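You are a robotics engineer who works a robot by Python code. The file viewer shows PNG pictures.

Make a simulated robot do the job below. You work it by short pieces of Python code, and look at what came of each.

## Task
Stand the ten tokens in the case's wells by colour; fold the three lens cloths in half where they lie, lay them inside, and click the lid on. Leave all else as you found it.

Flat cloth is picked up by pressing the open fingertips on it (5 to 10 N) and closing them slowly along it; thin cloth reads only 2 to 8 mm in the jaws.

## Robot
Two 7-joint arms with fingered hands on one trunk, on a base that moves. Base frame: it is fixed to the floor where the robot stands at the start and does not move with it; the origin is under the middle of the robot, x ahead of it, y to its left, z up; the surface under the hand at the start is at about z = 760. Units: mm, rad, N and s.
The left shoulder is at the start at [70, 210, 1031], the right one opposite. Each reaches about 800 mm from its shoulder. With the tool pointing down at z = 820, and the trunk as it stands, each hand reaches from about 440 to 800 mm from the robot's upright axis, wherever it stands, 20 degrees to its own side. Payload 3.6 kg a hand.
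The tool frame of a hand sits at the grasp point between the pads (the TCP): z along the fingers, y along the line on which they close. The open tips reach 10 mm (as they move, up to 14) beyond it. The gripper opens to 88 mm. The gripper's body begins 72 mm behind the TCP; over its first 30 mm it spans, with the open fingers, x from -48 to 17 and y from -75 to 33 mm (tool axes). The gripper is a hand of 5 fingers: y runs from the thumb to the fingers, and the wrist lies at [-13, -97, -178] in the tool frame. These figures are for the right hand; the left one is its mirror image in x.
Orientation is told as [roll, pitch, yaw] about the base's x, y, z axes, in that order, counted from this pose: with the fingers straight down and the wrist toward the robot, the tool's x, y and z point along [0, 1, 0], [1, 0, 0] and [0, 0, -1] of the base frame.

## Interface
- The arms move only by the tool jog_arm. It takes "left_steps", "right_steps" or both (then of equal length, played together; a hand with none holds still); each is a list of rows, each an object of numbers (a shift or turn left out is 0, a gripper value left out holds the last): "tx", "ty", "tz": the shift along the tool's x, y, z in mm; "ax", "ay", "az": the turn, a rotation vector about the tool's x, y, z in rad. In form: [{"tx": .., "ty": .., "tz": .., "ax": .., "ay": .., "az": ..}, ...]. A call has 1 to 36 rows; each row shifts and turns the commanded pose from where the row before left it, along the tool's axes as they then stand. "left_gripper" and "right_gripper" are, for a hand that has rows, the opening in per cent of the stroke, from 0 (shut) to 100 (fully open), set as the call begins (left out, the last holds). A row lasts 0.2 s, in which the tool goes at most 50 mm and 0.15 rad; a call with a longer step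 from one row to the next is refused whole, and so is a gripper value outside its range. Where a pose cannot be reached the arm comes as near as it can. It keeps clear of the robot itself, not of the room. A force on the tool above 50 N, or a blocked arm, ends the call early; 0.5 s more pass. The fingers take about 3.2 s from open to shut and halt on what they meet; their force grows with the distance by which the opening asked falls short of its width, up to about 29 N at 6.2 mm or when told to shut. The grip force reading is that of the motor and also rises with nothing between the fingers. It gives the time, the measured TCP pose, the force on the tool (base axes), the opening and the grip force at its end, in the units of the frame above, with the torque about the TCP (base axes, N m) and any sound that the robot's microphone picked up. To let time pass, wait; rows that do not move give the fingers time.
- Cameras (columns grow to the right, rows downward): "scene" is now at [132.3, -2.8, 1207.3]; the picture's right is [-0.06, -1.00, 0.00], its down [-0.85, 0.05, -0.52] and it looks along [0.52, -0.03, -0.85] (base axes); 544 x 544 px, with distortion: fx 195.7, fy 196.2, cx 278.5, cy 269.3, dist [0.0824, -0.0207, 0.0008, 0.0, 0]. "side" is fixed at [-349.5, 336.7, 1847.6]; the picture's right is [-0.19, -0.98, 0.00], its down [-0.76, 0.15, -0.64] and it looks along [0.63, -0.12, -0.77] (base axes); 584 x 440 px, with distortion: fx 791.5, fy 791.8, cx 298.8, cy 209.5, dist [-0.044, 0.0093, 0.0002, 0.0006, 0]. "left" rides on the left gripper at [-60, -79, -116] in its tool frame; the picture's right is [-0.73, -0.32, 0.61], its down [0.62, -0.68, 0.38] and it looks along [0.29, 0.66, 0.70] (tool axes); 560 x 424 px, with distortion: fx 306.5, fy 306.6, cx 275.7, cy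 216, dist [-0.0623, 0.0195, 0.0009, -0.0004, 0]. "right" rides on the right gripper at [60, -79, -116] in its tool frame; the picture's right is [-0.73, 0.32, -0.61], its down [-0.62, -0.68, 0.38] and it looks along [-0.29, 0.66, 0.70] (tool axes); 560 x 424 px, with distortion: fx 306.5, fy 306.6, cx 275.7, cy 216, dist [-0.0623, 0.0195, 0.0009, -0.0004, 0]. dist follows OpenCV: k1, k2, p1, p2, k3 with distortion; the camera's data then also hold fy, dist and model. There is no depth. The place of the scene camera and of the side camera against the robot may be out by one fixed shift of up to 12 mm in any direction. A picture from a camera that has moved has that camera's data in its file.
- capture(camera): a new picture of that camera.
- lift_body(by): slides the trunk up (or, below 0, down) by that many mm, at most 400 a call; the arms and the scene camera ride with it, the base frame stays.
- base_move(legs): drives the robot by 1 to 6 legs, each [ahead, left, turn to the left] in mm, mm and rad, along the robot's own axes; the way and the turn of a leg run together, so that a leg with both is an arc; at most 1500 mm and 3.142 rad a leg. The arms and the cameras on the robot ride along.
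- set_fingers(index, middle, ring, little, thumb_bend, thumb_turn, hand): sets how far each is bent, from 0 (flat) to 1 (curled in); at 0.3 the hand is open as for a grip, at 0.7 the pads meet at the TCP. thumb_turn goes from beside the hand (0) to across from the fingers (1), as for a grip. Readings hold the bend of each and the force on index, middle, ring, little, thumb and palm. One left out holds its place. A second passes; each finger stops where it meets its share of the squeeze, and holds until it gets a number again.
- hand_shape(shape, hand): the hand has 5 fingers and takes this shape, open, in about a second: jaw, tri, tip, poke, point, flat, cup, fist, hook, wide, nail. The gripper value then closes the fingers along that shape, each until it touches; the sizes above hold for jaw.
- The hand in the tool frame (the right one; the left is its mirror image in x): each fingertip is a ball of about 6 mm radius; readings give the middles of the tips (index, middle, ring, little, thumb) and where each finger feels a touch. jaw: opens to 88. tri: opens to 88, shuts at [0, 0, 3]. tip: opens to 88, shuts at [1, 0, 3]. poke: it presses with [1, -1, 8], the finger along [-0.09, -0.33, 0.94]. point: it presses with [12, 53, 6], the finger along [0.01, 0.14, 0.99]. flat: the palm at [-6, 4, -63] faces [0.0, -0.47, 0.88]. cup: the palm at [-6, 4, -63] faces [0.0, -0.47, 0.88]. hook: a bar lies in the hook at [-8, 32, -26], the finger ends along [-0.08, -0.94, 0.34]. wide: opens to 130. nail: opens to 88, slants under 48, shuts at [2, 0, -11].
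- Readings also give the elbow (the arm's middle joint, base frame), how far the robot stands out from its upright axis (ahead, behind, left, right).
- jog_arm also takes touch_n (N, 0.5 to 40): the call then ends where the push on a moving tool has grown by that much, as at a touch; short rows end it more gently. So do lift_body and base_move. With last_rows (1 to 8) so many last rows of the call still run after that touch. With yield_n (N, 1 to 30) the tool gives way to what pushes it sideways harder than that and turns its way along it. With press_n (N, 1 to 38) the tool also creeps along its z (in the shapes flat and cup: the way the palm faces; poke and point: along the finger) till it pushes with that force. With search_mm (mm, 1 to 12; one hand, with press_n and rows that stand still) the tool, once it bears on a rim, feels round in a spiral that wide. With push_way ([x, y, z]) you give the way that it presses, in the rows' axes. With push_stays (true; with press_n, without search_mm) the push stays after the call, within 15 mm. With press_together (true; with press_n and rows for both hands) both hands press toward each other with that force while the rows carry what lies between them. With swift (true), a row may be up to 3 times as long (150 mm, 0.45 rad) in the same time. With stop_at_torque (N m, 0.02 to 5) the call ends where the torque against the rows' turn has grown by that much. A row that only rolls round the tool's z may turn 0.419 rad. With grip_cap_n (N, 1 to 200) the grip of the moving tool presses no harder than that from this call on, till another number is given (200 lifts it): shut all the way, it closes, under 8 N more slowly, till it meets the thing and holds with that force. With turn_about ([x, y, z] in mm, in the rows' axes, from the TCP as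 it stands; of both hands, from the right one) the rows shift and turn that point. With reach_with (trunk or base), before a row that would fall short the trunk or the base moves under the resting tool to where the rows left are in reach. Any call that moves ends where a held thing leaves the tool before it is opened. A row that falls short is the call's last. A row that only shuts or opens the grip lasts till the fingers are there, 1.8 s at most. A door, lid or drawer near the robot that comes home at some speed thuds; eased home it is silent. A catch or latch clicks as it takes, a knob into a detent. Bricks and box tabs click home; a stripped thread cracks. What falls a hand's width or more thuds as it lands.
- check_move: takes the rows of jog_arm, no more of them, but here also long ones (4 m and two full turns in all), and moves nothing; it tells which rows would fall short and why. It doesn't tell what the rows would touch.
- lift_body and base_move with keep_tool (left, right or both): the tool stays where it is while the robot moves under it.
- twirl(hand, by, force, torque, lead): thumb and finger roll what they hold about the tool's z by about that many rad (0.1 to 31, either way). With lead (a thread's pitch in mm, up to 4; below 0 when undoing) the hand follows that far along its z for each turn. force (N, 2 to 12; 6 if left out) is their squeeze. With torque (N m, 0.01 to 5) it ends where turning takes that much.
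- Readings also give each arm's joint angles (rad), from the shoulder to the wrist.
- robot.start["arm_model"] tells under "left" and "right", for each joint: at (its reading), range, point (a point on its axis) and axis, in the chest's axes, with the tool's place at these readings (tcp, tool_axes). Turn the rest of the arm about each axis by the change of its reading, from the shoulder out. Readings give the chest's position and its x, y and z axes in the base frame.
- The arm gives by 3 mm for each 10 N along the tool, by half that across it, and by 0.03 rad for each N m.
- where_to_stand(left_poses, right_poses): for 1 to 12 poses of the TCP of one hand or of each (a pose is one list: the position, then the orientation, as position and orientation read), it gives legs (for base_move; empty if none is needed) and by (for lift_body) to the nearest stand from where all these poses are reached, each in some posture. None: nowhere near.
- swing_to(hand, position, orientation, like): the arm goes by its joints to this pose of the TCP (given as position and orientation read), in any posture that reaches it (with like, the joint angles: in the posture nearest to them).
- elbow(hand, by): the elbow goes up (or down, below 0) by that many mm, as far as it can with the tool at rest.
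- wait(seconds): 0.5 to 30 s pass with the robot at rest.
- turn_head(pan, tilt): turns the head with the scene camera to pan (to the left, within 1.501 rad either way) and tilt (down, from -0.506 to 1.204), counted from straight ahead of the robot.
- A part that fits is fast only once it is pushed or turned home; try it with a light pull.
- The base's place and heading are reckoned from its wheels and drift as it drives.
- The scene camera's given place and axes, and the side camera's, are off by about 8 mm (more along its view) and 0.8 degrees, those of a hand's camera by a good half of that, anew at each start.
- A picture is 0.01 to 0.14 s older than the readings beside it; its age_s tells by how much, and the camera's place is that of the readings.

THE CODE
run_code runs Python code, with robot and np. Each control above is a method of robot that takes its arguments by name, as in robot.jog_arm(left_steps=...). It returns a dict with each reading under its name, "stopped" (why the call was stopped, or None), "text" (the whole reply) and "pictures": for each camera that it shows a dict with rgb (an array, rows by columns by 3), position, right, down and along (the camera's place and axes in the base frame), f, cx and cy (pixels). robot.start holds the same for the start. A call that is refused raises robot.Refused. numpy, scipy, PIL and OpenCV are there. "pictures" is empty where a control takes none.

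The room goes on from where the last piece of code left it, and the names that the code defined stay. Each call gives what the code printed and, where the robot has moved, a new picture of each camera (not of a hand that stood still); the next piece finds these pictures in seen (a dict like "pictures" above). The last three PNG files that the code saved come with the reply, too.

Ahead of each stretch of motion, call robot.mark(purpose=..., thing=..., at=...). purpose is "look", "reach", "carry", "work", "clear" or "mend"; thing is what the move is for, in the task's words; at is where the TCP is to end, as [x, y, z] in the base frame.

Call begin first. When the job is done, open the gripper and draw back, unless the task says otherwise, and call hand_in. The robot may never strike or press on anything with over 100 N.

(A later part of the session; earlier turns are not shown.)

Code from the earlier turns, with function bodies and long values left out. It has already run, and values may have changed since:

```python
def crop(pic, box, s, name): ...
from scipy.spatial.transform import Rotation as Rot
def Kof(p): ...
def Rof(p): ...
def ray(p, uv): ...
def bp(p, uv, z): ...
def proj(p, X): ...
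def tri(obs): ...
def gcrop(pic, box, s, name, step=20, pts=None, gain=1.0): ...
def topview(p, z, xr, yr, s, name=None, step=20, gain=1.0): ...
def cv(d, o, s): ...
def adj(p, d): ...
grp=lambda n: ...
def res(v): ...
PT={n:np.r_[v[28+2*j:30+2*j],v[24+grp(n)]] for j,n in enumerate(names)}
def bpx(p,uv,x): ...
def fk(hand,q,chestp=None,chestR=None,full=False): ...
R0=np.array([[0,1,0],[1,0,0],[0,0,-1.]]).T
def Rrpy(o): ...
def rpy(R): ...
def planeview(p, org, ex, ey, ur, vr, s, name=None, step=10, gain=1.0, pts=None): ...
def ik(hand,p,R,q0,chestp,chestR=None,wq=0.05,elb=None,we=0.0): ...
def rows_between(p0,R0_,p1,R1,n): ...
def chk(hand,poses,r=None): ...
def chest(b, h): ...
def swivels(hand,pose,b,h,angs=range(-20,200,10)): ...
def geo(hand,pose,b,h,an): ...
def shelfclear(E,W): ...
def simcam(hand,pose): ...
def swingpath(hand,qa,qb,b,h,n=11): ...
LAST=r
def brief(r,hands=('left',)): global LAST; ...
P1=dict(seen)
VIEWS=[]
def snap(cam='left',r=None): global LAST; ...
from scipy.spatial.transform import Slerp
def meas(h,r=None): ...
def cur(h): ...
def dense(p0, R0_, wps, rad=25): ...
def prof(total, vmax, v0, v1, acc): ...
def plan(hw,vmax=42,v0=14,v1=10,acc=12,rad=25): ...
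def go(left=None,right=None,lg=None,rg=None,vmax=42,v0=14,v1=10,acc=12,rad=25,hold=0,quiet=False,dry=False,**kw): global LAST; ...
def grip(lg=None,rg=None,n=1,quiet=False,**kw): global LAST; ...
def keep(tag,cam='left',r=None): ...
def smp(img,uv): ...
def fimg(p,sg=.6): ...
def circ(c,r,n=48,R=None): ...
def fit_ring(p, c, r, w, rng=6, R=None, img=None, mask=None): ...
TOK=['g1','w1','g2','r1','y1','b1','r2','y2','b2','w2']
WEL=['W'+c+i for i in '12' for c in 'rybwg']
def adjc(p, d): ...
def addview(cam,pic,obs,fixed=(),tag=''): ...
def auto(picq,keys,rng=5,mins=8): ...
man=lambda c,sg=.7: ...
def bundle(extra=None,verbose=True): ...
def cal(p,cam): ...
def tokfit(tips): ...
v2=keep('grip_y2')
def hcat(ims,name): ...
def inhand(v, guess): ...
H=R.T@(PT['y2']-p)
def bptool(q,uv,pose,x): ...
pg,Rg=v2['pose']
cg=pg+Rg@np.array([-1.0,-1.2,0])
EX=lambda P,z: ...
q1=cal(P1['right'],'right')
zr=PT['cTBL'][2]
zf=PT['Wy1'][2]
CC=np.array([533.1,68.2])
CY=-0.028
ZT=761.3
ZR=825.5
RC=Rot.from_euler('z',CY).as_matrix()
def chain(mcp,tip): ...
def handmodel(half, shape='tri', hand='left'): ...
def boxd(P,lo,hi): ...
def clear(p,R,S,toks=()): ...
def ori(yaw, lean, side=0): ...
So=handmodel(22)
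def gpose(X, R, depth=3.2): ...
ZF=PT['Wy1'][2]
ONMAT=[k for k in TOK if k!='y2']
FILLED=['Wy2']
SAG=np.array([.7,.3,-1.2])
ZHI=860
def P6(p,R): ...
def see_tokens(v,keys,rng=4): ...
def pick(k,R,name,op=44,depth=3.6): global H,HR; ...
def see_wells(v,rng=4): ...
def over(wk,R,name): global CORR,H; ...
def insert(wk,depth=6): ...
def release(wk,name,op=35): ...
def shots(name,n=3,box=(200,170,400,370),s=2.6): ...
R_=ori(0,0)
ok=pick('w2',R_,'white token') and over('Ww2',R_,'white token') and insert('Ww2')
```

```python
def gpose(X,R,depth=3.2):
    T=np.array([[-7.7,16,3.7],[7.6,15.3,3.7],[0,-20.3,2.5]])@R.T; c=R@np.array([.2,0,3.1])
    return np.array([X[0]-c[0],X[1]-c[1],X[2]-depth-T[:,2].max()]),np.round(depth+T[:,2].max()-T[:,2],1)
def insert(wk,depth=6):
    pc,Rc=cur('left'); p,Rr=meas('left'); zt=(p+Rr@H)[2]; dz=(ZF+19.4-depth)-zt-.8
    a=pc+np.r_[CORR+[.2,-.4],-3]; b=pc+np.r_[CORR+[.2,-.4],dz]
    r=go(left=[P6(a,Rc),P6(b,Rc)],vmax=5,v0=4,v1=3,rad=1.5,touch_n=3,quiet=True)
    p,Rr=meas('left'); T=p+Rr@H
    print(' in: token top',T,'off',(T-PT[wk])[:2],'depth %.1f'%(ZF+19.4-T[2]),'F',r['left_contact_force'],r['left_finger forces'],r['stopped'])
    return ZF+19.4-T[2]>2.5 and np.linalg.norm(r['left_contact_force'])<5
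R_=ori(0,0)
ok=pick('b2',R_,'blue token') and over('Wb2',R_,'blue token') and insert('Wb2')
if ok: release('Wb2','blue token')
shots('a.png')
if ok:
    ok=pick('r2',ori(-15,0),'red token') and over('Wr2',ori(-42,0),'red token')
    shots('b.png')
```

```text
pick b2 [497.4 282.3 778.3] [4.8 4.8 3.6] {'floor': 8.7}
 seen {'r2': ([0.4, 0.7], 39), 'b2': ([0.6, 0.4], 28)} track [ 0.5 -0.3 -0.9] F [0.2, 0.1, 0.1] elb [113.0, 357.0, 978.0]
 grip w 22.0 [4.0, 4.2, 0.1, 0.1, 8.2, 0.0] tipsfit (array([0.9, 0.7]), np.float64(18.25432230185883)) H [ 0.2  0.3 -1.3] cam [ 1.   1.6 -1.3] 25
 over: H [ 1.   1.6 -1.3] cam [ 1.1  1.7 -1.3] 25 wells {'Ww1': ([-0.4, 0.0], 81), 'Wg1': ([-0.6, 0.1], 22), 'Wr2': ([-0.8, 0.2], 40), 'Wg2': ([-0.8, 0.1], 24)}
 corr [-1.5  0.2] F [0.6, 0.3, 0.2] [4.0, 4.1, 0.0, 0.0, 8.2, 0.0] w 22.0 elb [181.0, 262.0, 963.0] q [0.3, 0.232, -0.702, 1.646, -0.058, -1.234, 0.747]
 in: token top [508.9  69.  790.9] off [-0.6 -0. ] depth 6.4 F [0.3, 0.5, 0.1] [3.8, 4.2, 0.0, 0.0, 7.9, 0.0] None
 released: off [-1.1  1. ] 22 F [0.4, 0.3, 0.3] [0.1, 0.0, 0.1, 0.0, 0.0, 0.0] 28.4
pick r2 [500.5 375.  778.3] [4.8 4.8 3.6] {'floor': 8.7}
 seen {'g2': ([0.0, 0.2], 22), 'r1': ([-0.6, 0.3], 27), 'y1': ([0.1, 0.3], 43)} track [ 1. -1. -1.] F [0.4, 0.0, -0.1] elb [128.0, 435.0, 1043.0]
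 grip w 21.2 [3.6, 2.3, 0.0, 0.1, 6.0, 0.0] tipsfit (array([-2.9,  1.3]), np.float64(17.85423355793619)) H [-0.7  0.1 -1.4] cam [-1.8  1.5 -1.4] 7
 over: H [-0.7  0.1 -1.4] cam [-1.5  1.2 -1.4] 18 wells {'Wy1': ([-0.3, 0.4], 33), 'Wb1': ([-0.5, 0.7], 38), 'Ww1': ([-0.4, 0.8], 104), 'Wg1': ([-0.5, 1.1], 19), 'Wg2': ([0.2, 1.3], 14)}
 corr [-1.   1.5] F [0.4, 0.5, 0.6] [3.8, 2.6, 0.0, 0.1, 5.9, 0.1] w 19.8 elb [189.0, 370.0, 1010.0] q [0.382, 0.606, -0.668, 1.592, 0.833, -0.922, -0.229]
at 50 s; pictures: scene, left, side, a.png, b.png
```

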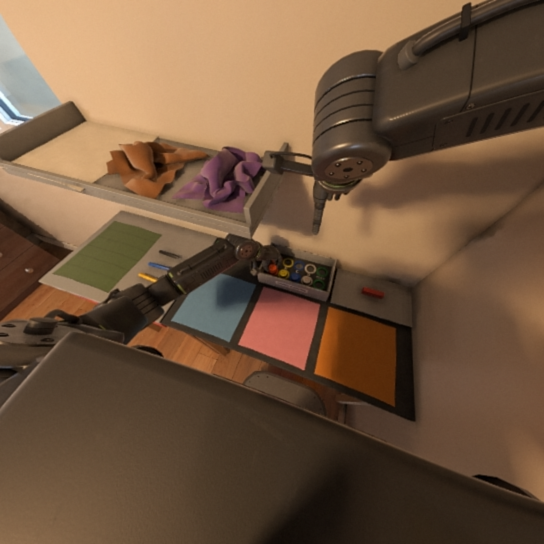

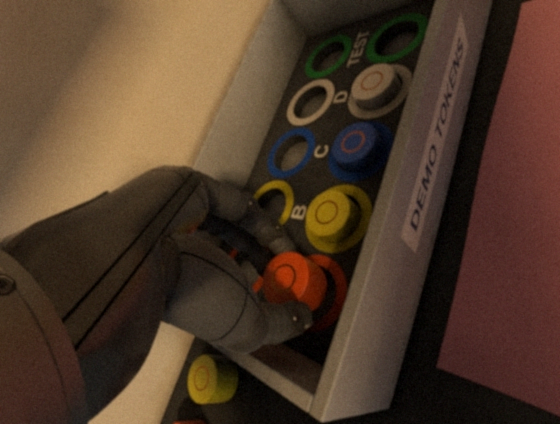

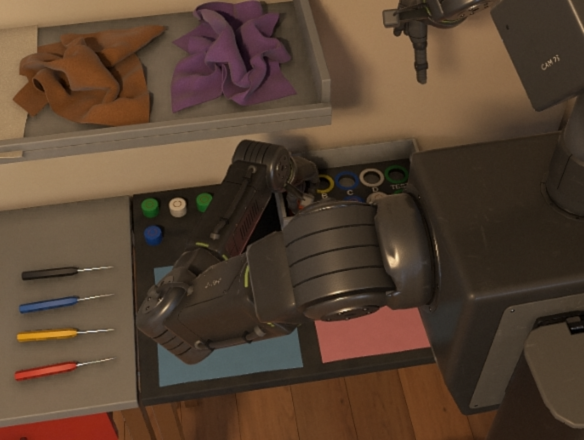

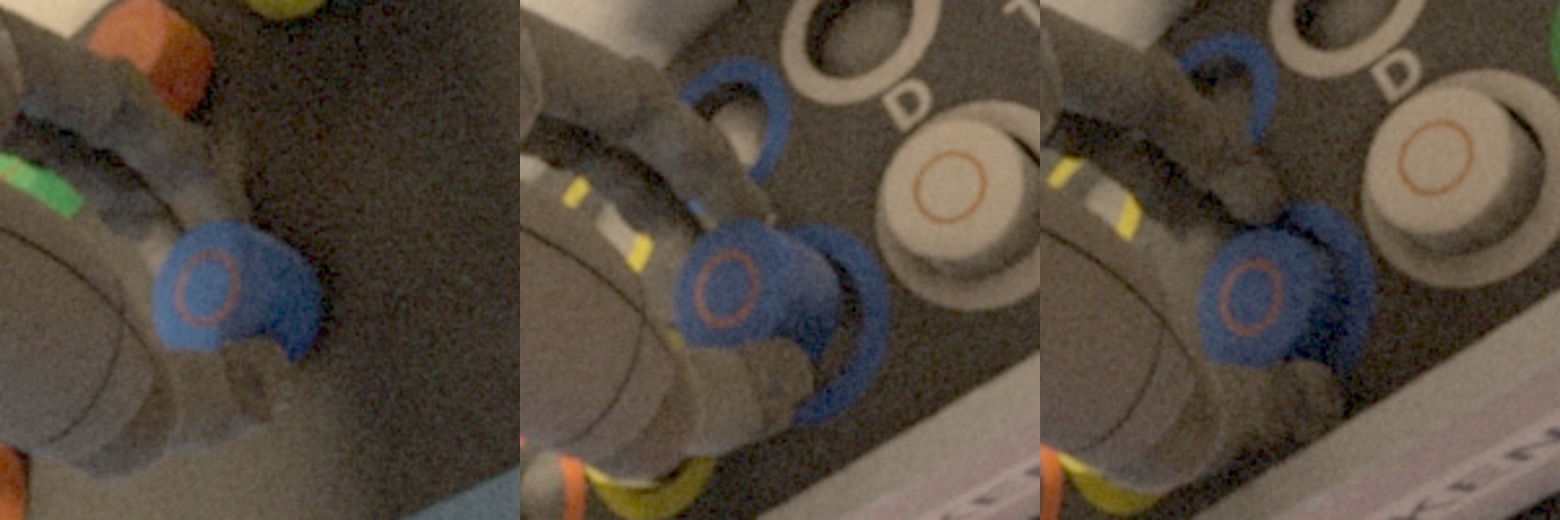

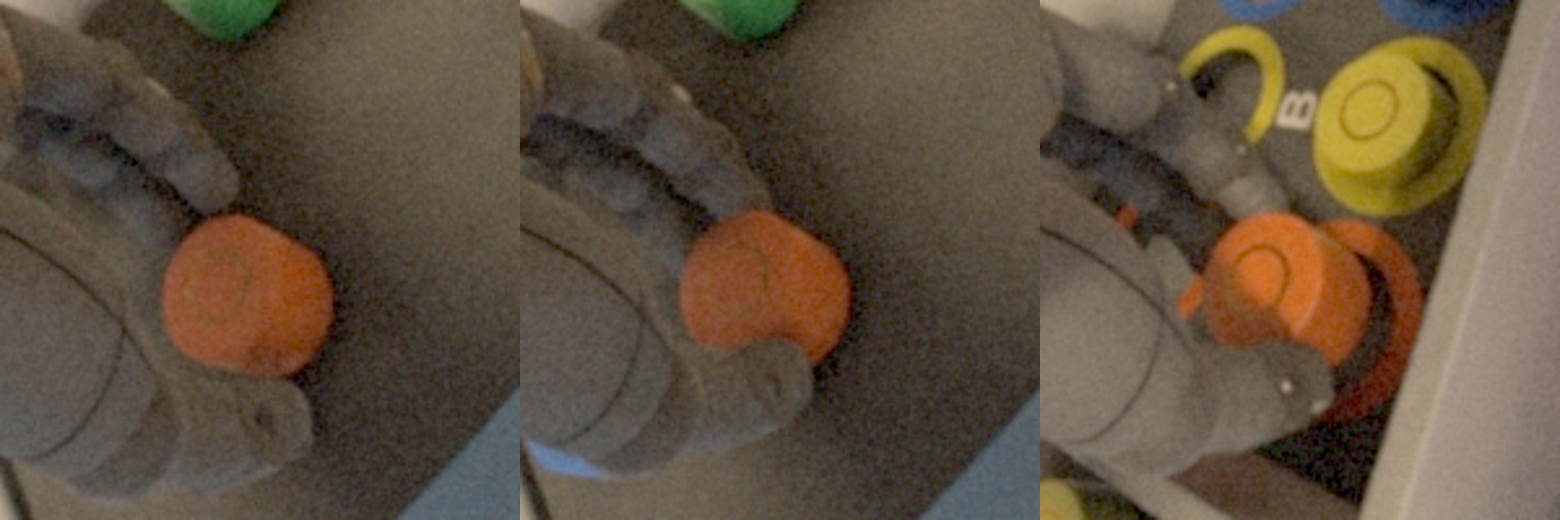

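```python
ok=insert('Wr2')
if ok: release('Wr2','red token')
shots('a.png')
if ok:
    R_=ori(0,4)
    g,dp=gpose(PT['g2'],R_,3.6); print(clear(g,R_,handmodel(25),[PT[t] for t in ONMAT if t!='g2']))
    for a in [(0,4),(0,5),(0,6),(-10,5)]:
        R_=ori(*a); g,dp=gpose(PT['g2'],R_,3.6); print(a,clear(g,R_,handmodel(25),[PT[t] for t in ONMAT if t!='g2']))
    # wall distance from the last close view
    v=[v for v in VIEWS if v['tag']=='at_r2'][0]; q=cal(v['pic'],'left')
    topview(q,ZT,(520,650),(200,440),5,'b.png',10,1.6)
```

```text
in: token top [511.9 161.  790.7] off [-0.4  0.5] depth 6.6 F [0.3, 0.6, -0.2] [3.8, 2.6, 0.0, 0.1, 5.9, 0.0] None
 released: off [0.2 0.8] 15 F [0.2, 0.7, 0.0] [0.0, 0.0, 0.1, 0.0, 0.0, 0.0] 28.1
{'wall': 8.2, 'floor': 7.1}
(0, 4) {'wall': 8.2, 'floor': 7.1}
(0, 5) {'wall': 8.7, 'floor': 6.3}
(0, 6) {'wall': 9.3, 'floor': 5.6}
(-10, 5) {'wall': 7.8, 'floor': 6.3}
at 53 s; pictures: scene, left, side, a.png, b.png
```

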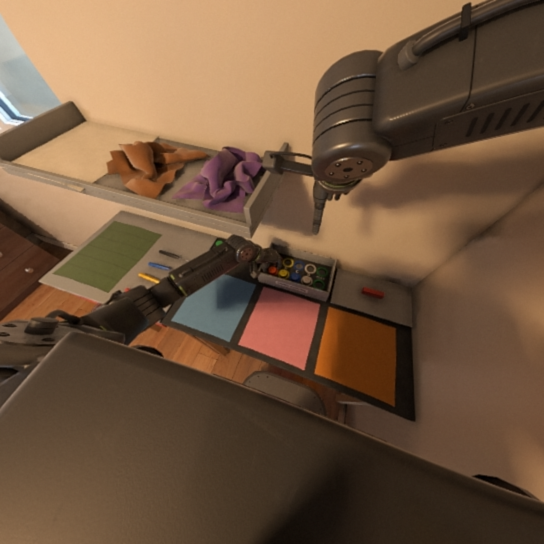

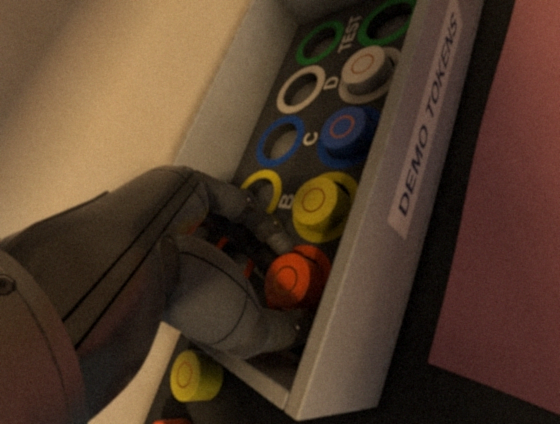

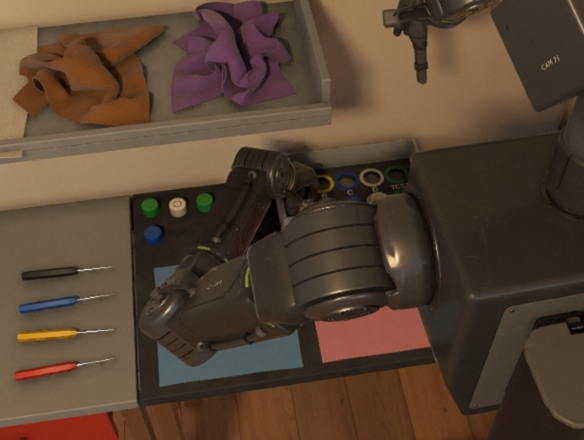

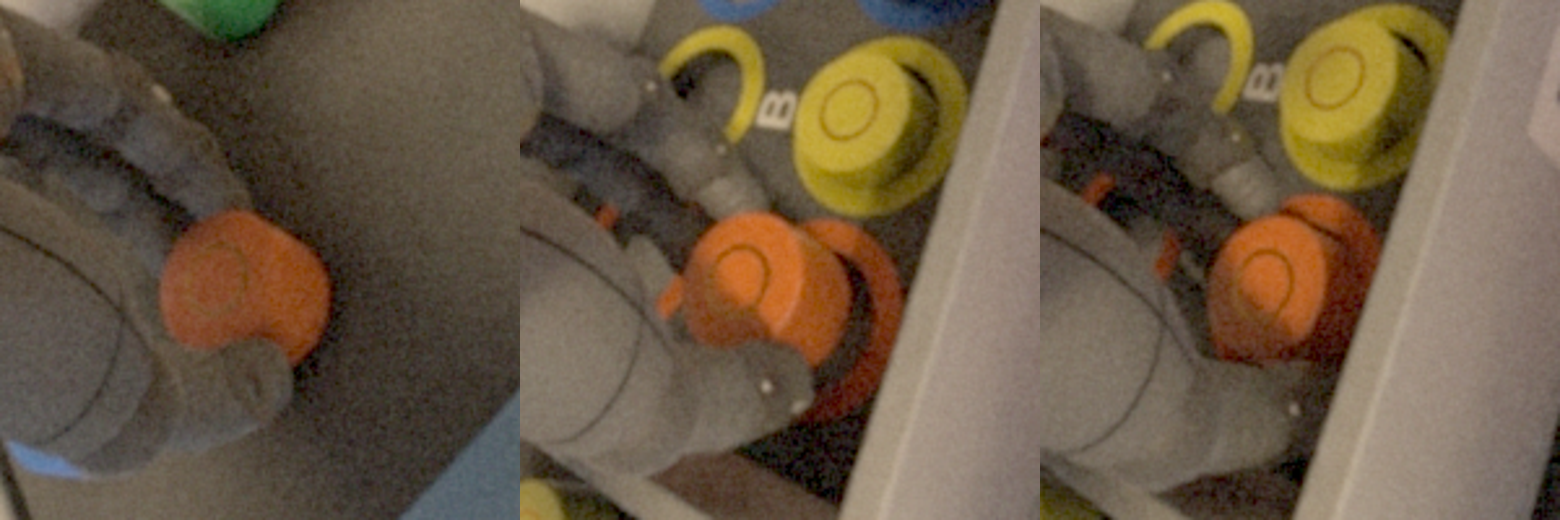

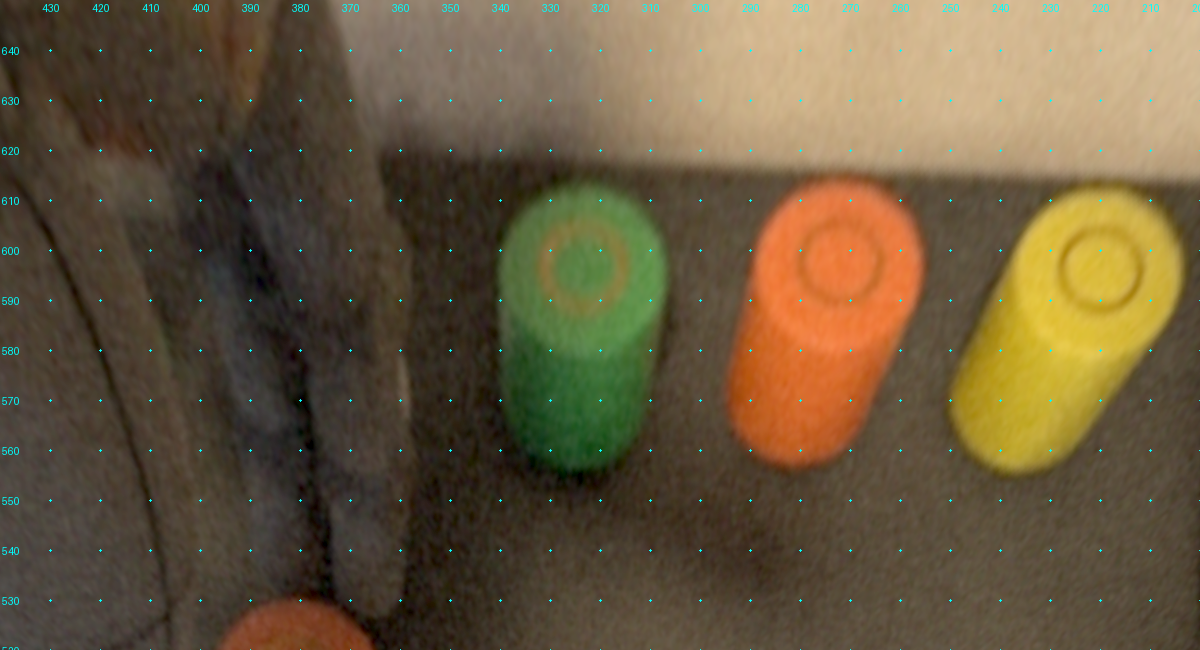

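```python
import inspect
def clear(p,R,S,toks=()):
    P=S[:,:3]@R.T+p; Q=(P-np.r_[CC,0])@RC; r=S[:,3]
    o=dict(back=boxd(Q,(70,-131,ZT),(76,131,ZR)),front=boxd(Q,(-76,-131,ZT),(-70,131,ZR)),left=boxd(Q,(-76,125,ZT),(76,131,ZR)),right=boxd(Q,(-76,-131,ZT),(76,-125,ZR)),wall=77.3-Q[:,0],rwall=Q[:,1]+398)
    ins=(abs(Q[:,0])<70)&(abs(Q[:,1])<125); o['floor']=P[:,2]-np.where(ins,ZF,ZT)
    if len(toks):
        o['tok']=np.min([np.hypot(np.maximum(np.hypot(P[:,0]-t[0],P[:,1]-t[1])-14,0),np.maximum(P[:,2]-t[2],0)) for t in toks],0)
    return {k:round(float((d-r).min()),1) for k,d in o.items() if (d-r).min()<15}
R_=ori(0,4.5)
ok=pick('g2',R_,'green token',op=42) and over('Wg2',R_,'green token') and insert('Wg2',5.5)
if ok: release('Wg2','green token')
shots('a.png')
So=handmodel(21)
for w,t in [('Wr1','r1'),('Wy1','y1'),('Wg1','g1')]:
    for a in [(-45,10,0),(-45,12,0),(-50,12,0),(-50,14,0),(0,10,0),(0,12,0),(10,12,0)]:
        R=ori(*a); p,dp=gpose(np.r_[PT[w][:2],ZF+19.4-4.5],R); g,_=gpose(PT[t],R)
        print(w,a,dp,clear(p,R,So,[np.r_[PT[k][:2],788.5] for k in WEL if k!=w]),'| pick',clear(g,R,handmodel(24.5),[PT[k] for k in ONMAT if k!=t]))
```

```text
pick g2 [571.6 324.7 778.2] [3.6 3.7 5.3] {'wall': 6.5, 'floor': 6.7}
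 seen {'g1': ([0.3, 0.6], 20), 'g2': ([-0.4, 0.1], 25), 'y1': ([-0.4, 0.1], 61)} track [ 0.5 -0.6 -0.5] F [-0.2, 0.2, 0.5] elb [173.0, 375.0, 1006.0]
 grip w 21.2 [4.5, 3.6, 0.0, 0.0, 7.7, 0.0] tipsfit (array([-1.9,  1.2]), np.float64(18.491898442391104)) H [-0.4 -0.1 -1.9] cam [ 0.3  2.5 -1.7] 23
 over: H [ 0.3  2.5 -1.7] cam [ 0.2  2.6 -1.7] 21 wells {}
 corr [-0.7 -0.6] F [-0.2, 0.5, 0.0] [4.4, 3.6, 0.0, 0.0, 7.7, 0.0] w 21.2 elb [184.0, 196.0, 960.0] q [0.314, 0.021, -0.799, 1.503, -0.3, -1.208, 0.869]
 in: token top [506.6 -23.8 791.8] off [-0.1 -0.5] depth 5.5 F [0.3, 1.3, 1.6] [4.3, 3.8, 0.0, 0.1, 8.9, 0.0] None
 released: off [-0.1  0.4] 27 F [3.0, 0.7, 1.5] [0.1, 0.1, 0.0, 0.0, 3.4, 0.0] 29.9
Wr1 (-45, 10, 0) [5.  3.2 7.3] {'back': 4.8, 'left': 4.3, 'wall': 5.2, 'floor': 0.4, 'tok': 7.5} | pick {'wall': 6.2, 'floor': 4.4, 'tok': 5.1}
Wr1 (-45, 12, 0) [5.3 3.2 8.4] {'back': 6.0, 'left': 4.0, 'wall': 7.8, 'floor': -0.7, 'tok': 7.4} | pick {'wall': 8.8, 'floor': 3.2, 'tok': 4.9}
Wr1 (-50, 12, 0) [5.5 3.2 8. ] {'back': 6.5, 'left': 2.4, 'wall': 6.9, 'floor': -0.3, 'tok': 6.0} | pick {'wall': 7.9, 'floor': 3.6, 'tok': 2.9}
Wr1 (-50, 14, 0) [5.9 3.2 9. ] {'back': 7.9, 'left': 2.1, 'wall': 9.5, 'floor': -1.3, 'tok': 5.8} | pick {'wall': 10.6, 'floor': 2.5, 'tok': 2.7}
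Wr1 (0, 10, 0) [3.2 3.3 8.3] {'back': 1.0, 'left': -5.5, 'wall': 8.3, 'floor': -0.7, 'tok': 11.3} | pick {'wall': 7.3, 'floor': 3.1}
Wr1 (0, 12, 0) [3.2 3.3 9.6] {'back': 2.2, 'left': -5.5, 'wall': 9.5, 'floor': -2.0, 'tok': 10.5} | pick {'wall': 8.6, 'floor': 1.6}
Wr1 (10, 12, 0) [3.2 3.9 9.7] {'back': 2.7, 'left': -7.0, 'wall': 10.0, 'floor': -2.2, 'tok': 11.3} | pick {'wall': 9.4, 'floor': 1.5}
Wy1 (-45, 10, 0) [5.  3.2 7.3] {'back': 4.7, 'wall': 5.0, 'floor': 0.4, 'tok': 7.5} | pick {'back': 14.4, 'left': 0.7, 'wall': 6.9, 'floor': 4.4, 'tok': 12.7}
Wy1 (-45, 12, 0) [5.3 3.2 8.4] {'back': 5.9, 'wall': 7.6, 'floor': -0.7, 'tok': 7.3} | pick {'left': 0.7, 'wall': 9.5, 'floor': 3.2, 'tok': 12.6}
Wy1 (-50, 12, 0) [5.5 3.2 8. ] {'back': 6.3, 'wall': 6.7, 'floor': -0.3, 'tok': 5.9} | pick {'back': 14.3, 'left': -0.9, 'wall': 8.6, 'floor': 3.6, 'tok': 10.3}
Wy1 (-50, 14, 0) [5.9 3.2 9. ] {'back': 7.8, 'wall': 9.4, 'floor': -1.3, 'tok': 5.7} | pick {'left': -0.9, 'wall': 11.3, 'floor': 2.5, 'tok': 10.3}
Wy1 (0, 10, 0) [3.2 3.3 8.3] {'back': 0.9, 'wall': 8.2, 'floor': -0.7, 'tok': 11.5} | pick {'left': 14.3, 'wall': 8.0, 'floor': 3.1}
Wy1 (0, 12, 0) [3.2 3.3 9.6] {'back': 2.1, 'wall': 9.4, 'floor': -2.0, 'tok': 10.7} | pick {'left': 14.0, 'wall': 9.3, 'floor': 1.6}
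Wy1 (10, 12, 0) [3.2 3.9 9.7] {'back': 2.6, 'wall': 9.9, 'floor': -2.2, 'tok': 11.5} | pick {'left': 9.8, 'wall': 10.1, 'floor': 1.5}
Wg1 (-45, 10, 0) [5.  3.2 7.3] {'back': 4.6, 'right': -2.3, 'wall': 5.0, 'floor': 0.4, 'tok': 13.8} | pick {'wall': 5.2, 'floor': 4.4, 'tok': 11.2}
Wg1 (-45, 12, 0) [5.3 3.2 8.4] {'back': 5.8, 'right': -2.3, 'wall': 7.6, 'floor': -0.7, 'tok': 13.8} | pick {'wall': 7.9, 'floor': 3.2, 'tok': 11.0}
Wg1 (-50, 12, 0) [5.5 3.2 8. ] {'back': 6.3, 'right': -3.8, 'wall': 6.7, 'floor': -0.3, 'tok': 11.9} | pick {'wall': 7.0, 'floor': 3.6, 'tok': 8.7}
Wg1 (-50, 14, 0) [5.9 3.2 9. ] {'back': 7.7, 'right': -3.8, 'wall': 9.3, 'floor': -1.3, 'tok': 11.8} | pick {'wall': 9.6, 'floor': 2.5, 'tok': 8.4}
Wg1 (0, 10, 0) [3.2 3.3 8.3] {'back': 0.8, 'right': 14.7, 'wall': 8.1, 'floor': -0.7, 'tok': 11.9} | pick {'wall': 6.4, 'floor': 3.1, 'tok': 11.5}
Wg1 (0, 12, 0) [3.2 3.3 9.6] {'back': 2.1, 'right': 13.7, 'wall': 9.4, 'floor': -2.0, 'tok': 11.0} | pick {'wall': 7.6, 'floor': 1.6, 'tok': 10.6}
Wg1 (10, 12, 0) [3.2 3.9 9.7] {'back': 2.6, 'right': 9.9, 'wall': 9.9, 'floor': -2.2, 'tok': 11.8} | pick {'wall': 8.5, 'floor': 1.5, 'tok': 11.4}
at 64 s; pictures: scene, left, side, a.png
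```

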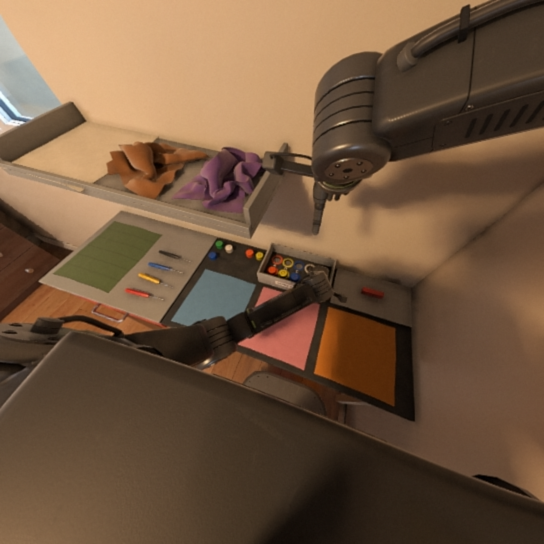

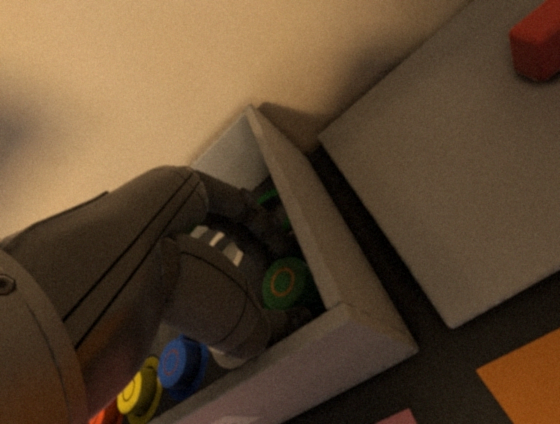

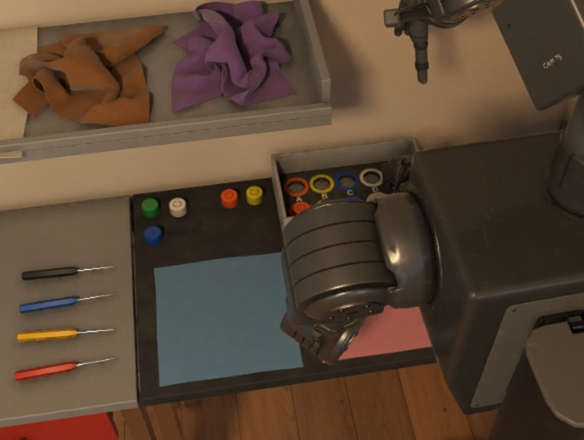

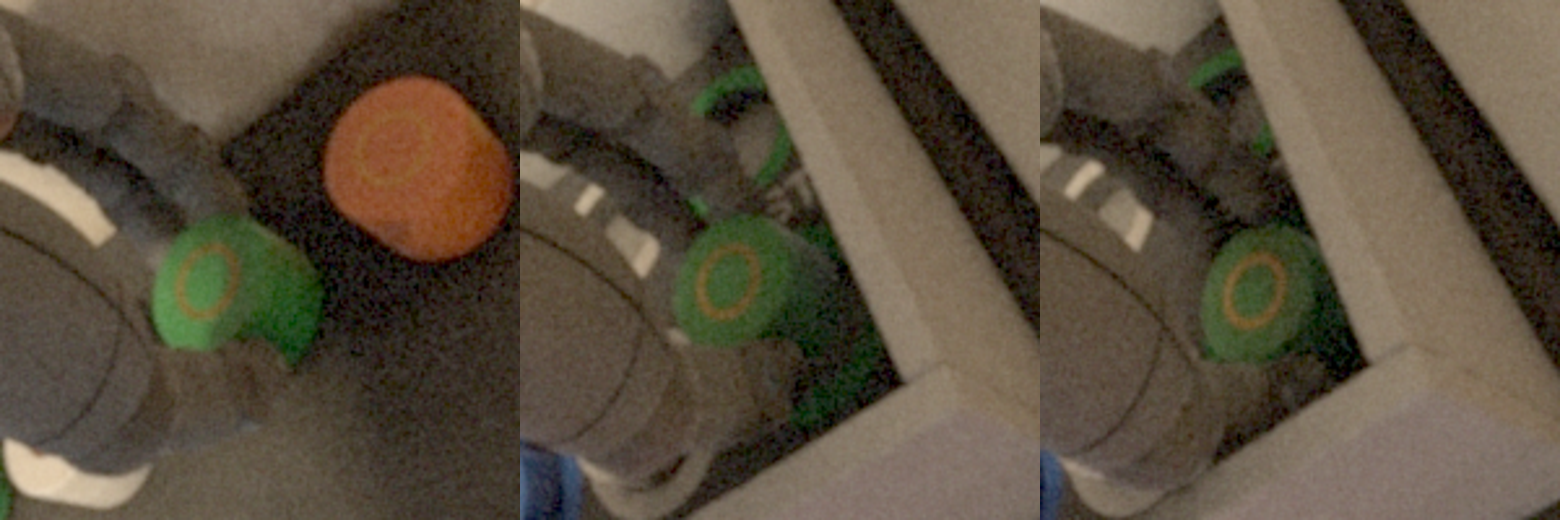

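```python
def rz(a): return Rot.from_euler('z',a,degrees=True).as_matrix()
for a,da in [((-42,10),0),((-42,10),12),((-42,10),20),((-38,10),15),((-42,11),18)]:
    R=ori(*a); Rp=rz(da)@R
    p,dp=gpose(np.r_[PT['Wy1'][:2],ZF+19.4-4.5],R); g,_=gpose(PT['y1'],Rp)
    print(a,da,dp,clear(p,R,So,[np.r_[PT[k][:2],788.5] for k in WEL if k!='Wy1']),'| pick',clear(g,Rp,handmodel(24.5),[PT[k] for k in ONMAT if k!='y1']))
# sweep on the way down: clearance at every height
R=ori(-42,10); p,_=gpose(np.r_[PT['Wy1'][:2],ZF+19.4-4.5],R)
for dz in (0,10,20,30,50,68): print(dz,clear(p+[0,0,dz],R,So))
```

```text
(-42, 10) 0 [4.9 3.2 7.5] {'back': 3.8, 'wall': 5.7, 'floor': 0.3, 'tok': 8.4} | pick {'left': 1.7, 'wall': 7.6, 'floor': 4.2, 'tok': 14.0}
(-42, 10) 12 [4.9 3.2 7.5] {'back': 3.8, 'wall': 5.7, 'floor': 0.3, 'tok': 8.4} | pick {'back': 14.1, 'left': 5.4, 'wall': 8.4, 'floor': 4.2}
(-42, 10) 20 [4.9 3.2 7.5] {'back': 3.8, 'wall': 5.7, 'floor': 0.3, 'tok': 8.4} | pick {'back': 13.8, 'left': 8.0, 'wall': 7.0, 'floor': 4.2}
(-38, 10) 15 [4.7 3.2 7.7] {'back': 2.8, 'wall': 6.8, 'floor': 0.0, 'tok': 9.7} | pick {'back': 14.1, 'left': 8.3, 'wall': 7.3, 'floor': 3.9}
(-42, 11) 18 [5.1 3.2 8. ] {'back': 4.4, 'wall': 7.0, 'floor': -0.3, 'tok': 8.3} | pick {'back': 14.0, 'left': 7.2, 'wall': 7.9, 'floor': 3.5}
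0 {'back': 3.8, 'wall': 5.7, 'floor': 0.3}
10 {'back': 4.3, 'wall': 5.7, 'floor': 10.3}
20 {'back': 5.0, 'wall': 5.7}
30 {'back': 7.3, 'wall': 5.7}
50 {'wall': 5.7}
68 {'wall': 5.7}
at 64 s; pictures: none, as the robot has not moved
```

```python
def pathclear(w,rad,S,toks=(),extra=None):
    U,X,Rs=dense(*cur('left'),w,rad); out={}
    if extra is not None: S=np.r_[S,extra]
    for i in range(0,len(U),8):
        for k,d in clear(X[i]-SAG,Rs[i].as_matrix(),S,toks).items(): out[k]=min(out.get(k,99),d)
    out.pop('floor',None); return out
def pick(k,R,name,op=42,depth=3.6,first=None):
    global H
    p0,R0_=cur('left'); g,dp=gpose(PT[k],R,depth); g=g+SAG
    robot.mark(purpose='reach', thing=name, at=[float(x) for x in g])
    Rm=Slerp([0,1],Rot.from_matrix([R0_,R]))(.9).as_matrix()
    w=[];rad=[]
    if first is not None: p0=p0+np.array(first); w=[P6(p0,R0_)]; rad=[4]
    ym=min(g[1],262.); f=(ym-p0[1])/(g[1]-p0[1]); xm=p0[0]+f*(g[0]-p0[0])
    w+=[P6([p0[0],p0[1],ZHI],R0_)]
    if g[1]>300: w+=[P6([xm,ym,ZHI],Rm),P6([g[0],g[1],812],R)]; rad+=[22,40,16]
    else: w+=[P6([g[0],g[1],ZHI],R)]; rad+=[22,25]
    w+=[P6(g,R)]
    pc=pathclear(w,rad,handmodel(op*.44+6),[PT[t] for t in ONMAT if t!=k]); print('pick',k,g,dp,pc)
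    if min(pc.values(),default=9)<-1.5: return False
    r=go(left=w,lg=op,rad=rad,v0=10,v1=6,acc=11,quiet=True)
    if r['stopped']: return False
    v=keep('at_'+k); s=see_tokens(v,ONMAT)
    print(' seen',{t:((x[0]-PT[t])[:2].round(1).tolist(),round(x[1])) for t,x in s.items()},'track',g-meas('left')[0],'F',r['left_contact_force'],r['left_finger forces'],'elb',r['left_elbow'])
    if max(r['left_finger forces'])>1.2 or (k in s and np.linalg.norm(s[k][0]-PT[k])>3): brief(r); return False
    for t,x in s.items():
        if t==k or (x[1]>18 and np.linalg.norm(x[0]-PT[t])<2.5): PT[t]=x[0] if t==k else .5*(PT[t]+x[0])
    r=grip(lg=0,grip_cap_n=8,quiet=True); v=keep('grip_'+k); p,Rr=v['pose']
    H=Rr.T@(PT[k]-p); Hc,sc=inhand(v,H)
    print(' grip w',r['left_gripper_width'],r['left_finger forces'],'F',r['left_contact_force'],'H',H,'cam',Hc,sc)
    if sc>11 and np.linalg.norm(Hc-H)<4: H=Hc
    ONMAT.remove(k)
    return 17<r['left_gripper_width']<27 and r['left_finger forces'][4]>2
RB=ori(-43,10)
ok=pick('y1',rz(17)@RB,'yellow token',first=[3,0,7]) and over('Wy1',RB,'yellow token')
shots('a.png')
```

```text
pick y1 [570.5 235.2 776.6] [5.3 3.6 7.8] {'front': 1.2, 'wall': 7.6, 'left': 6.8, 'back': 13.7}
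 seen {'y1': ([0.6, 0.4], 11)} track [ 0.3 -0.8 -0.5] F [0.4, 0.0, 0.1] [0.0, 0.1, 0.1, 0.0, 0.0, 0.1] elb [188.0, 372.0, 1011.0]
 grip w 21.6 [3.3, 2.8, 0.0, 0.1, 5.8, 0.0] F [0.4, -0.2, 0.3] H [ 0.5  1.1 -3.3] cam [ 0.6  1.5 -3.2] 11
 over: H [ 0.5  1.1 -3.3] cam [ 0.3  1.  -3.3] 5 wells {'Wr1': ([-0.1, 0.4], 22), 'Wy1': ([-0.4, 0.8], 31), 'Wb1': ([-0.5, 0.2], 35), 'Ww1': ([-0.4, 0.6], 114), 'Wg1': ([-0.5, 0.8], 24), 'Wy2': ([-1.0, 0.0], 26)}
 corr [-0.8 -0.6] F [0.7, 0.0, 0.2] [4.5, 3.1, 0.0, 0.1, 7.6, 0.0] w 21.6 elb [223.0, 333.0, 1007.0] q [0.497, 0.478, -0.784, 1.422, 0.703, -0.726, -0.22]
at 72 s; pictures: scene, left, side, a.png
```

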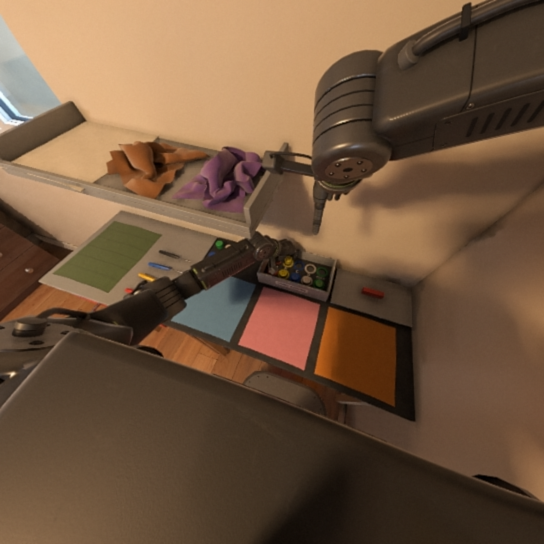

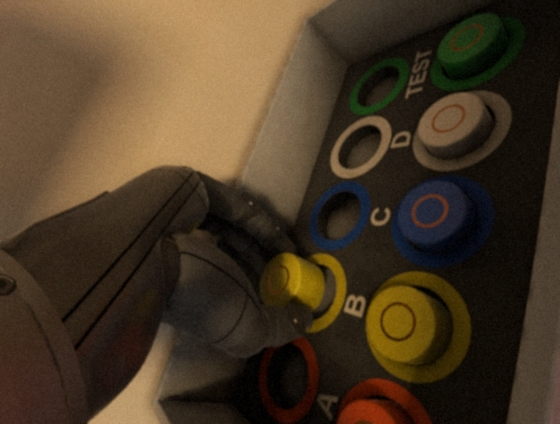

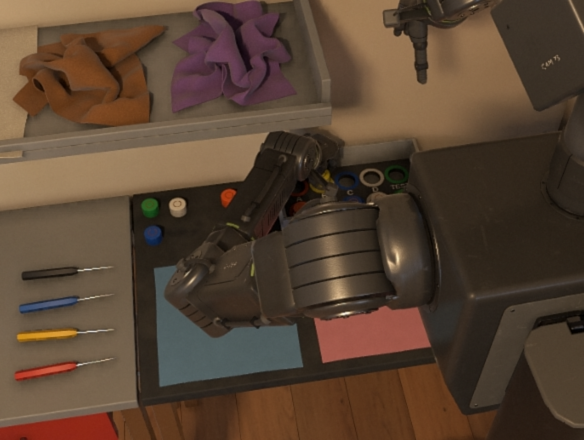

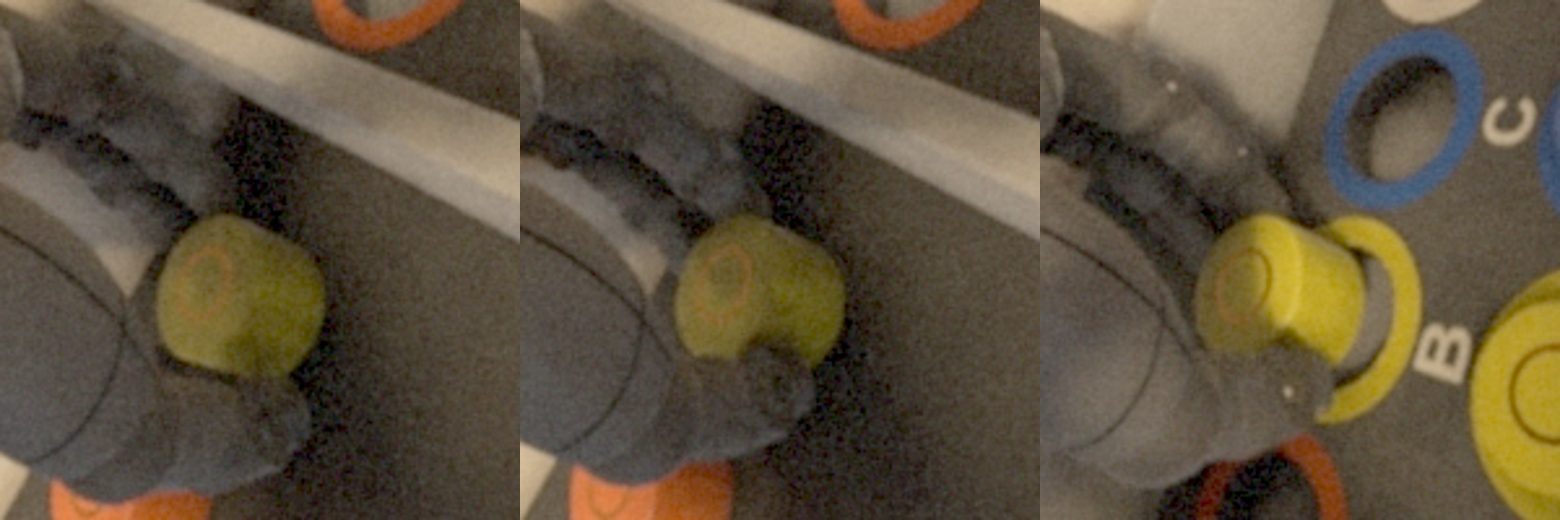

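```python
ok=insert('Wy1',4.0)
if ok: release('Wy1','yellow token',34)
shots('a.png')
if ok:
    ok=pick('r1',rz(8)@RB,'red token') and over('Wr1',RB,'red token') and insert('Wr1',4.0)
    if ok: release('Wr1','red token',34)
    shots('b.png')
```

```text
t 73.2 stopped=stopped in row 3 (left hand): the force on the tool changed by as much as was asked; the commanded pose now lies on the row's line, as far along as the tool got
 left p [568.4, 113.4, 790.9] o [0.124, -0.126, -0.756] F [0.1, 0.2, 0.6] T [0.0, 0.02, -0.06] w 21.6 gf 8.1 ff [4.6, 3.3, 0.0, 0.0, 7.8, 0.1]
   q [0.494, 0.466, -0.791, 1.393, 0.703, -0.702, -0.232] elb [222.0, 330.0, 1005.0]
  left joints allow a turn about the tool's z of: [1.396, -1.396] | stopped in row 3 (left hand): the force on the tool changed by as much as was asked; the commanded pose now lies on the row's line, as far along as the tool got
 in: token top [568.9 113.  794.4] off [0. 0.] depth 2.9 F [0.1, 0.2, 0.6] [4.6, 3.3, 0.0, 0.0, 7.8, 0.1] stopped in row 3 (left hand): the force on the tool changed by as much as was asked; the commanded pose now lies on the row's line, as far along as the tool got
 released: off [-0.3  0.4] 12 F [-3.1, 1.2, 0.8] [0.1, 3.5, 0.0, 0.1, 1.3, 0.0] 30.2
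pick r1 [572.4 280.3 776.6] [5.3 3.6 7.8] {'back': 4.2, 'wall': 7.3}
 seen {} track [-0.4  0.4  1.4] F [0.5, 0.5, 0.2] [0.0, 0.1, 0.0, 0.1, 0.1, 0.0] elb [195.0, 393.0, 1031.0]
 grip w 20.5 [4.4, 1.9, 0.0, 0.0, 6.2, 0.1] F [0.6, 0.2, 0.7] H [ 0.2  0.  -5. ] cam [ 1.2 -0.9 -5. ] 6
 over: H [ 0.2  0.  -5. ] cam [ 0.1 -1.6 -5.2] 5 wells {'Wr1': ([0.2, 0.6], 25), 'Wy1': ([0.7, 0.9], 27), 'Wb1': ([0.2, 0.7], 44), 'Ww1': ([0.3, 0.9], 113), 'Wg1': ([0.2, 1.2], 22), 'Wr2': ([-1.3, 0.7], 18), 'Wy2': ([-0.5, 1.6], 23)}
 corr [-1.1  0.9] F [-1.1, -0.2, 1.0] [6.0, 4.4, 0.0, 0.0, 8.6, 0.0] w 19.4 elb [217.0, 355.0, 1017.0] q [0.494, 0.555, -0.754, 1.393, 0.867, -0.693, -0.358]
t 82.6 stopped=stopped in row 3 (left hand): the force on the tool changed by as much as was asked; the commanded pose now lies on the row's line, as far along as the tool got
 left p [570.9, 159.2, 791.1] o [0.115, -0.126, -0.757] F [-0.2, -0.4, 0.6] T [0.07, 0.08, -0.09] w 19.4 gf 8.0 ff [6.0, 3.9, 0.0, 0.0, 8.4, 0.0]
   q [0.487, 0.552, -0.757, 1.375, 0.869, -0.675, -0.37] elb [216.0, 354.0, 1015.0]
  left joints allow a turn about the tool's z of: [1.396, -1.571] | stopped in row 3 (left hand): the force on the tool changed by as much as was asked; the commanded pose now lies on the row's line, as far along as the tool got
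 in: token top [570.2 159.3 796.1] off [0.2 0.5] depth 1.2 F [-0.2, -0.4, 0.6] [6.0, 3.9, 0.0, 0.0, 8.4, 0.0] stopped in row 3 (left hand): the force on the tool changed by as much as was asked; the commanded pose now lies on the row's line, as far along as the tool got
at 83 s; pictures: scene, left, side, a.png, b.png
```

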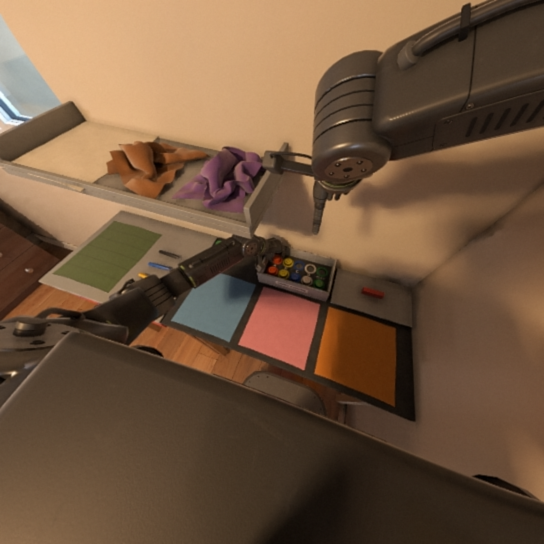

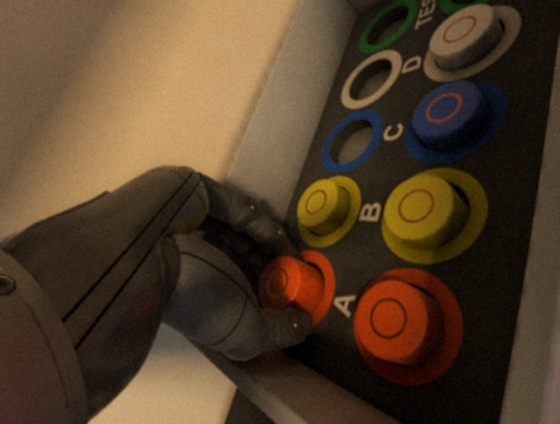

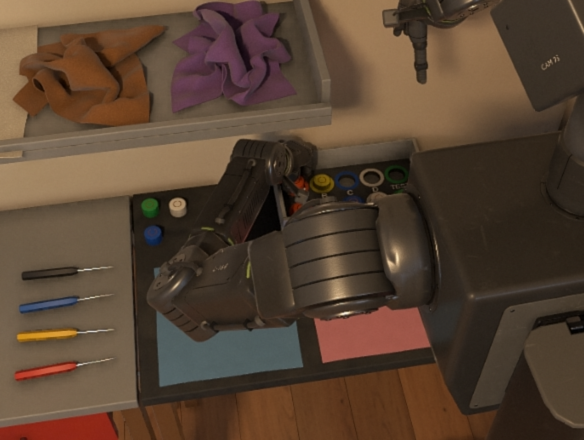

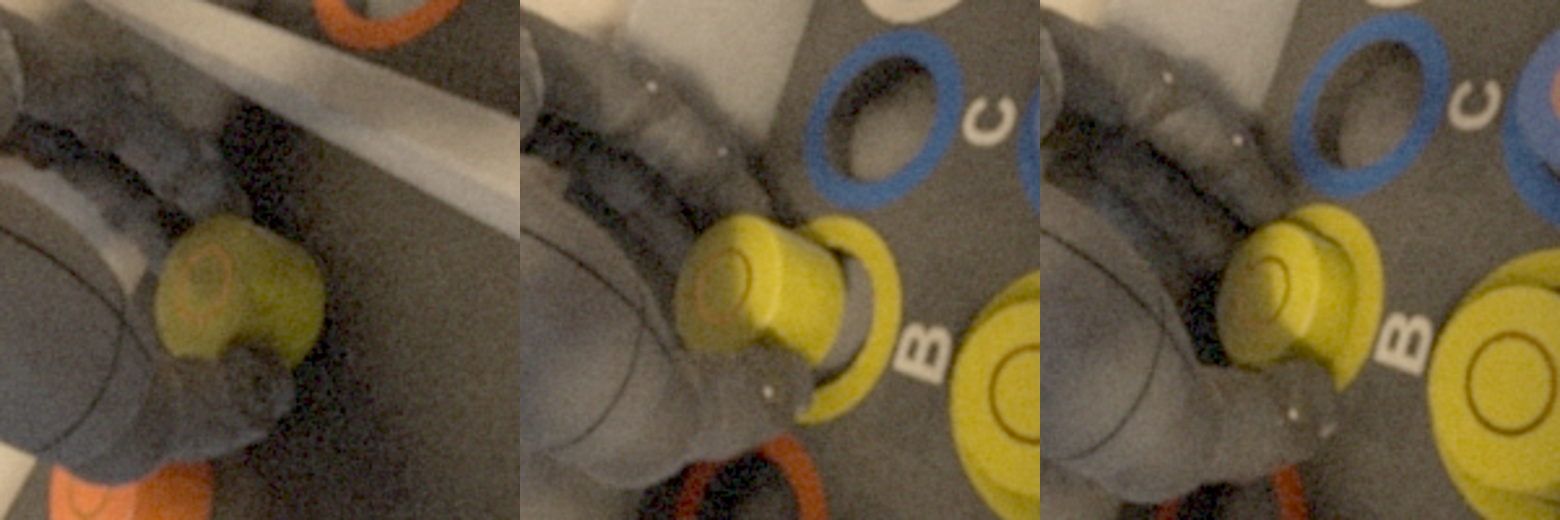

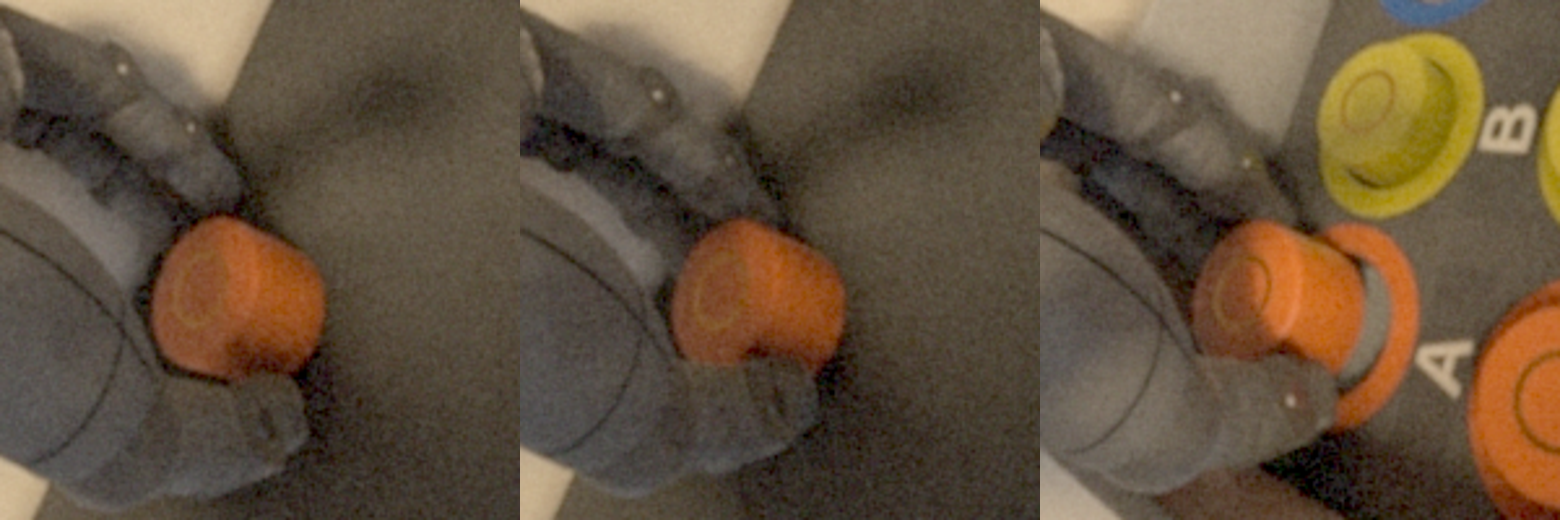

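```python
v=keep('in_Wr1'); q=cal(v['pic'],'left'); p,Rr=v['pose']
s=see_wells(v); print({k:(x[0][:2].round(1).tolist(),round(x[1])) for k,x in s.items()})
d=np.median([x[0] for x in s.values()],0); T=p+Rr@H
pts=np.r_[proj(q,circ(PT['Wr1']+d,15.5,40)),proj(q,circ(T,14,24))]
hcat([gcrop(v['pic'],(240,230,360,345),6.4,None,0,gain=1.7),gcrop(v['pic'],(240,230,360,345),6.4,None,0,gain=1.7,pts=pts)],'a.png')
print(LAST['left_fingertips'],tokfit(LAST['left_fingertips']))
```

```text
{'Wr1': ([0.0, 0.6], 17), 'Wy1': ([0.4, 0.9], 24), 'Wb1': ([0.3, 0.3], 44), 'Ww1': ([0.4, 0.3], 113), 'Wr2': ([-0.9, 0.2], 18), 'Wy2': ([-1.0, 1.1], 23)}
[[-7.7, 14.3, 4.1], [7.0, 13.5, 3.0], [21.0, -3.9, -55.7], [30.9, -4.5, -59.2], [1.1, -20.8, 3.3]] (array([-1.3, -2.7]), np.float64(18.21552892408524))
at 83 s; pictures: a.png
```

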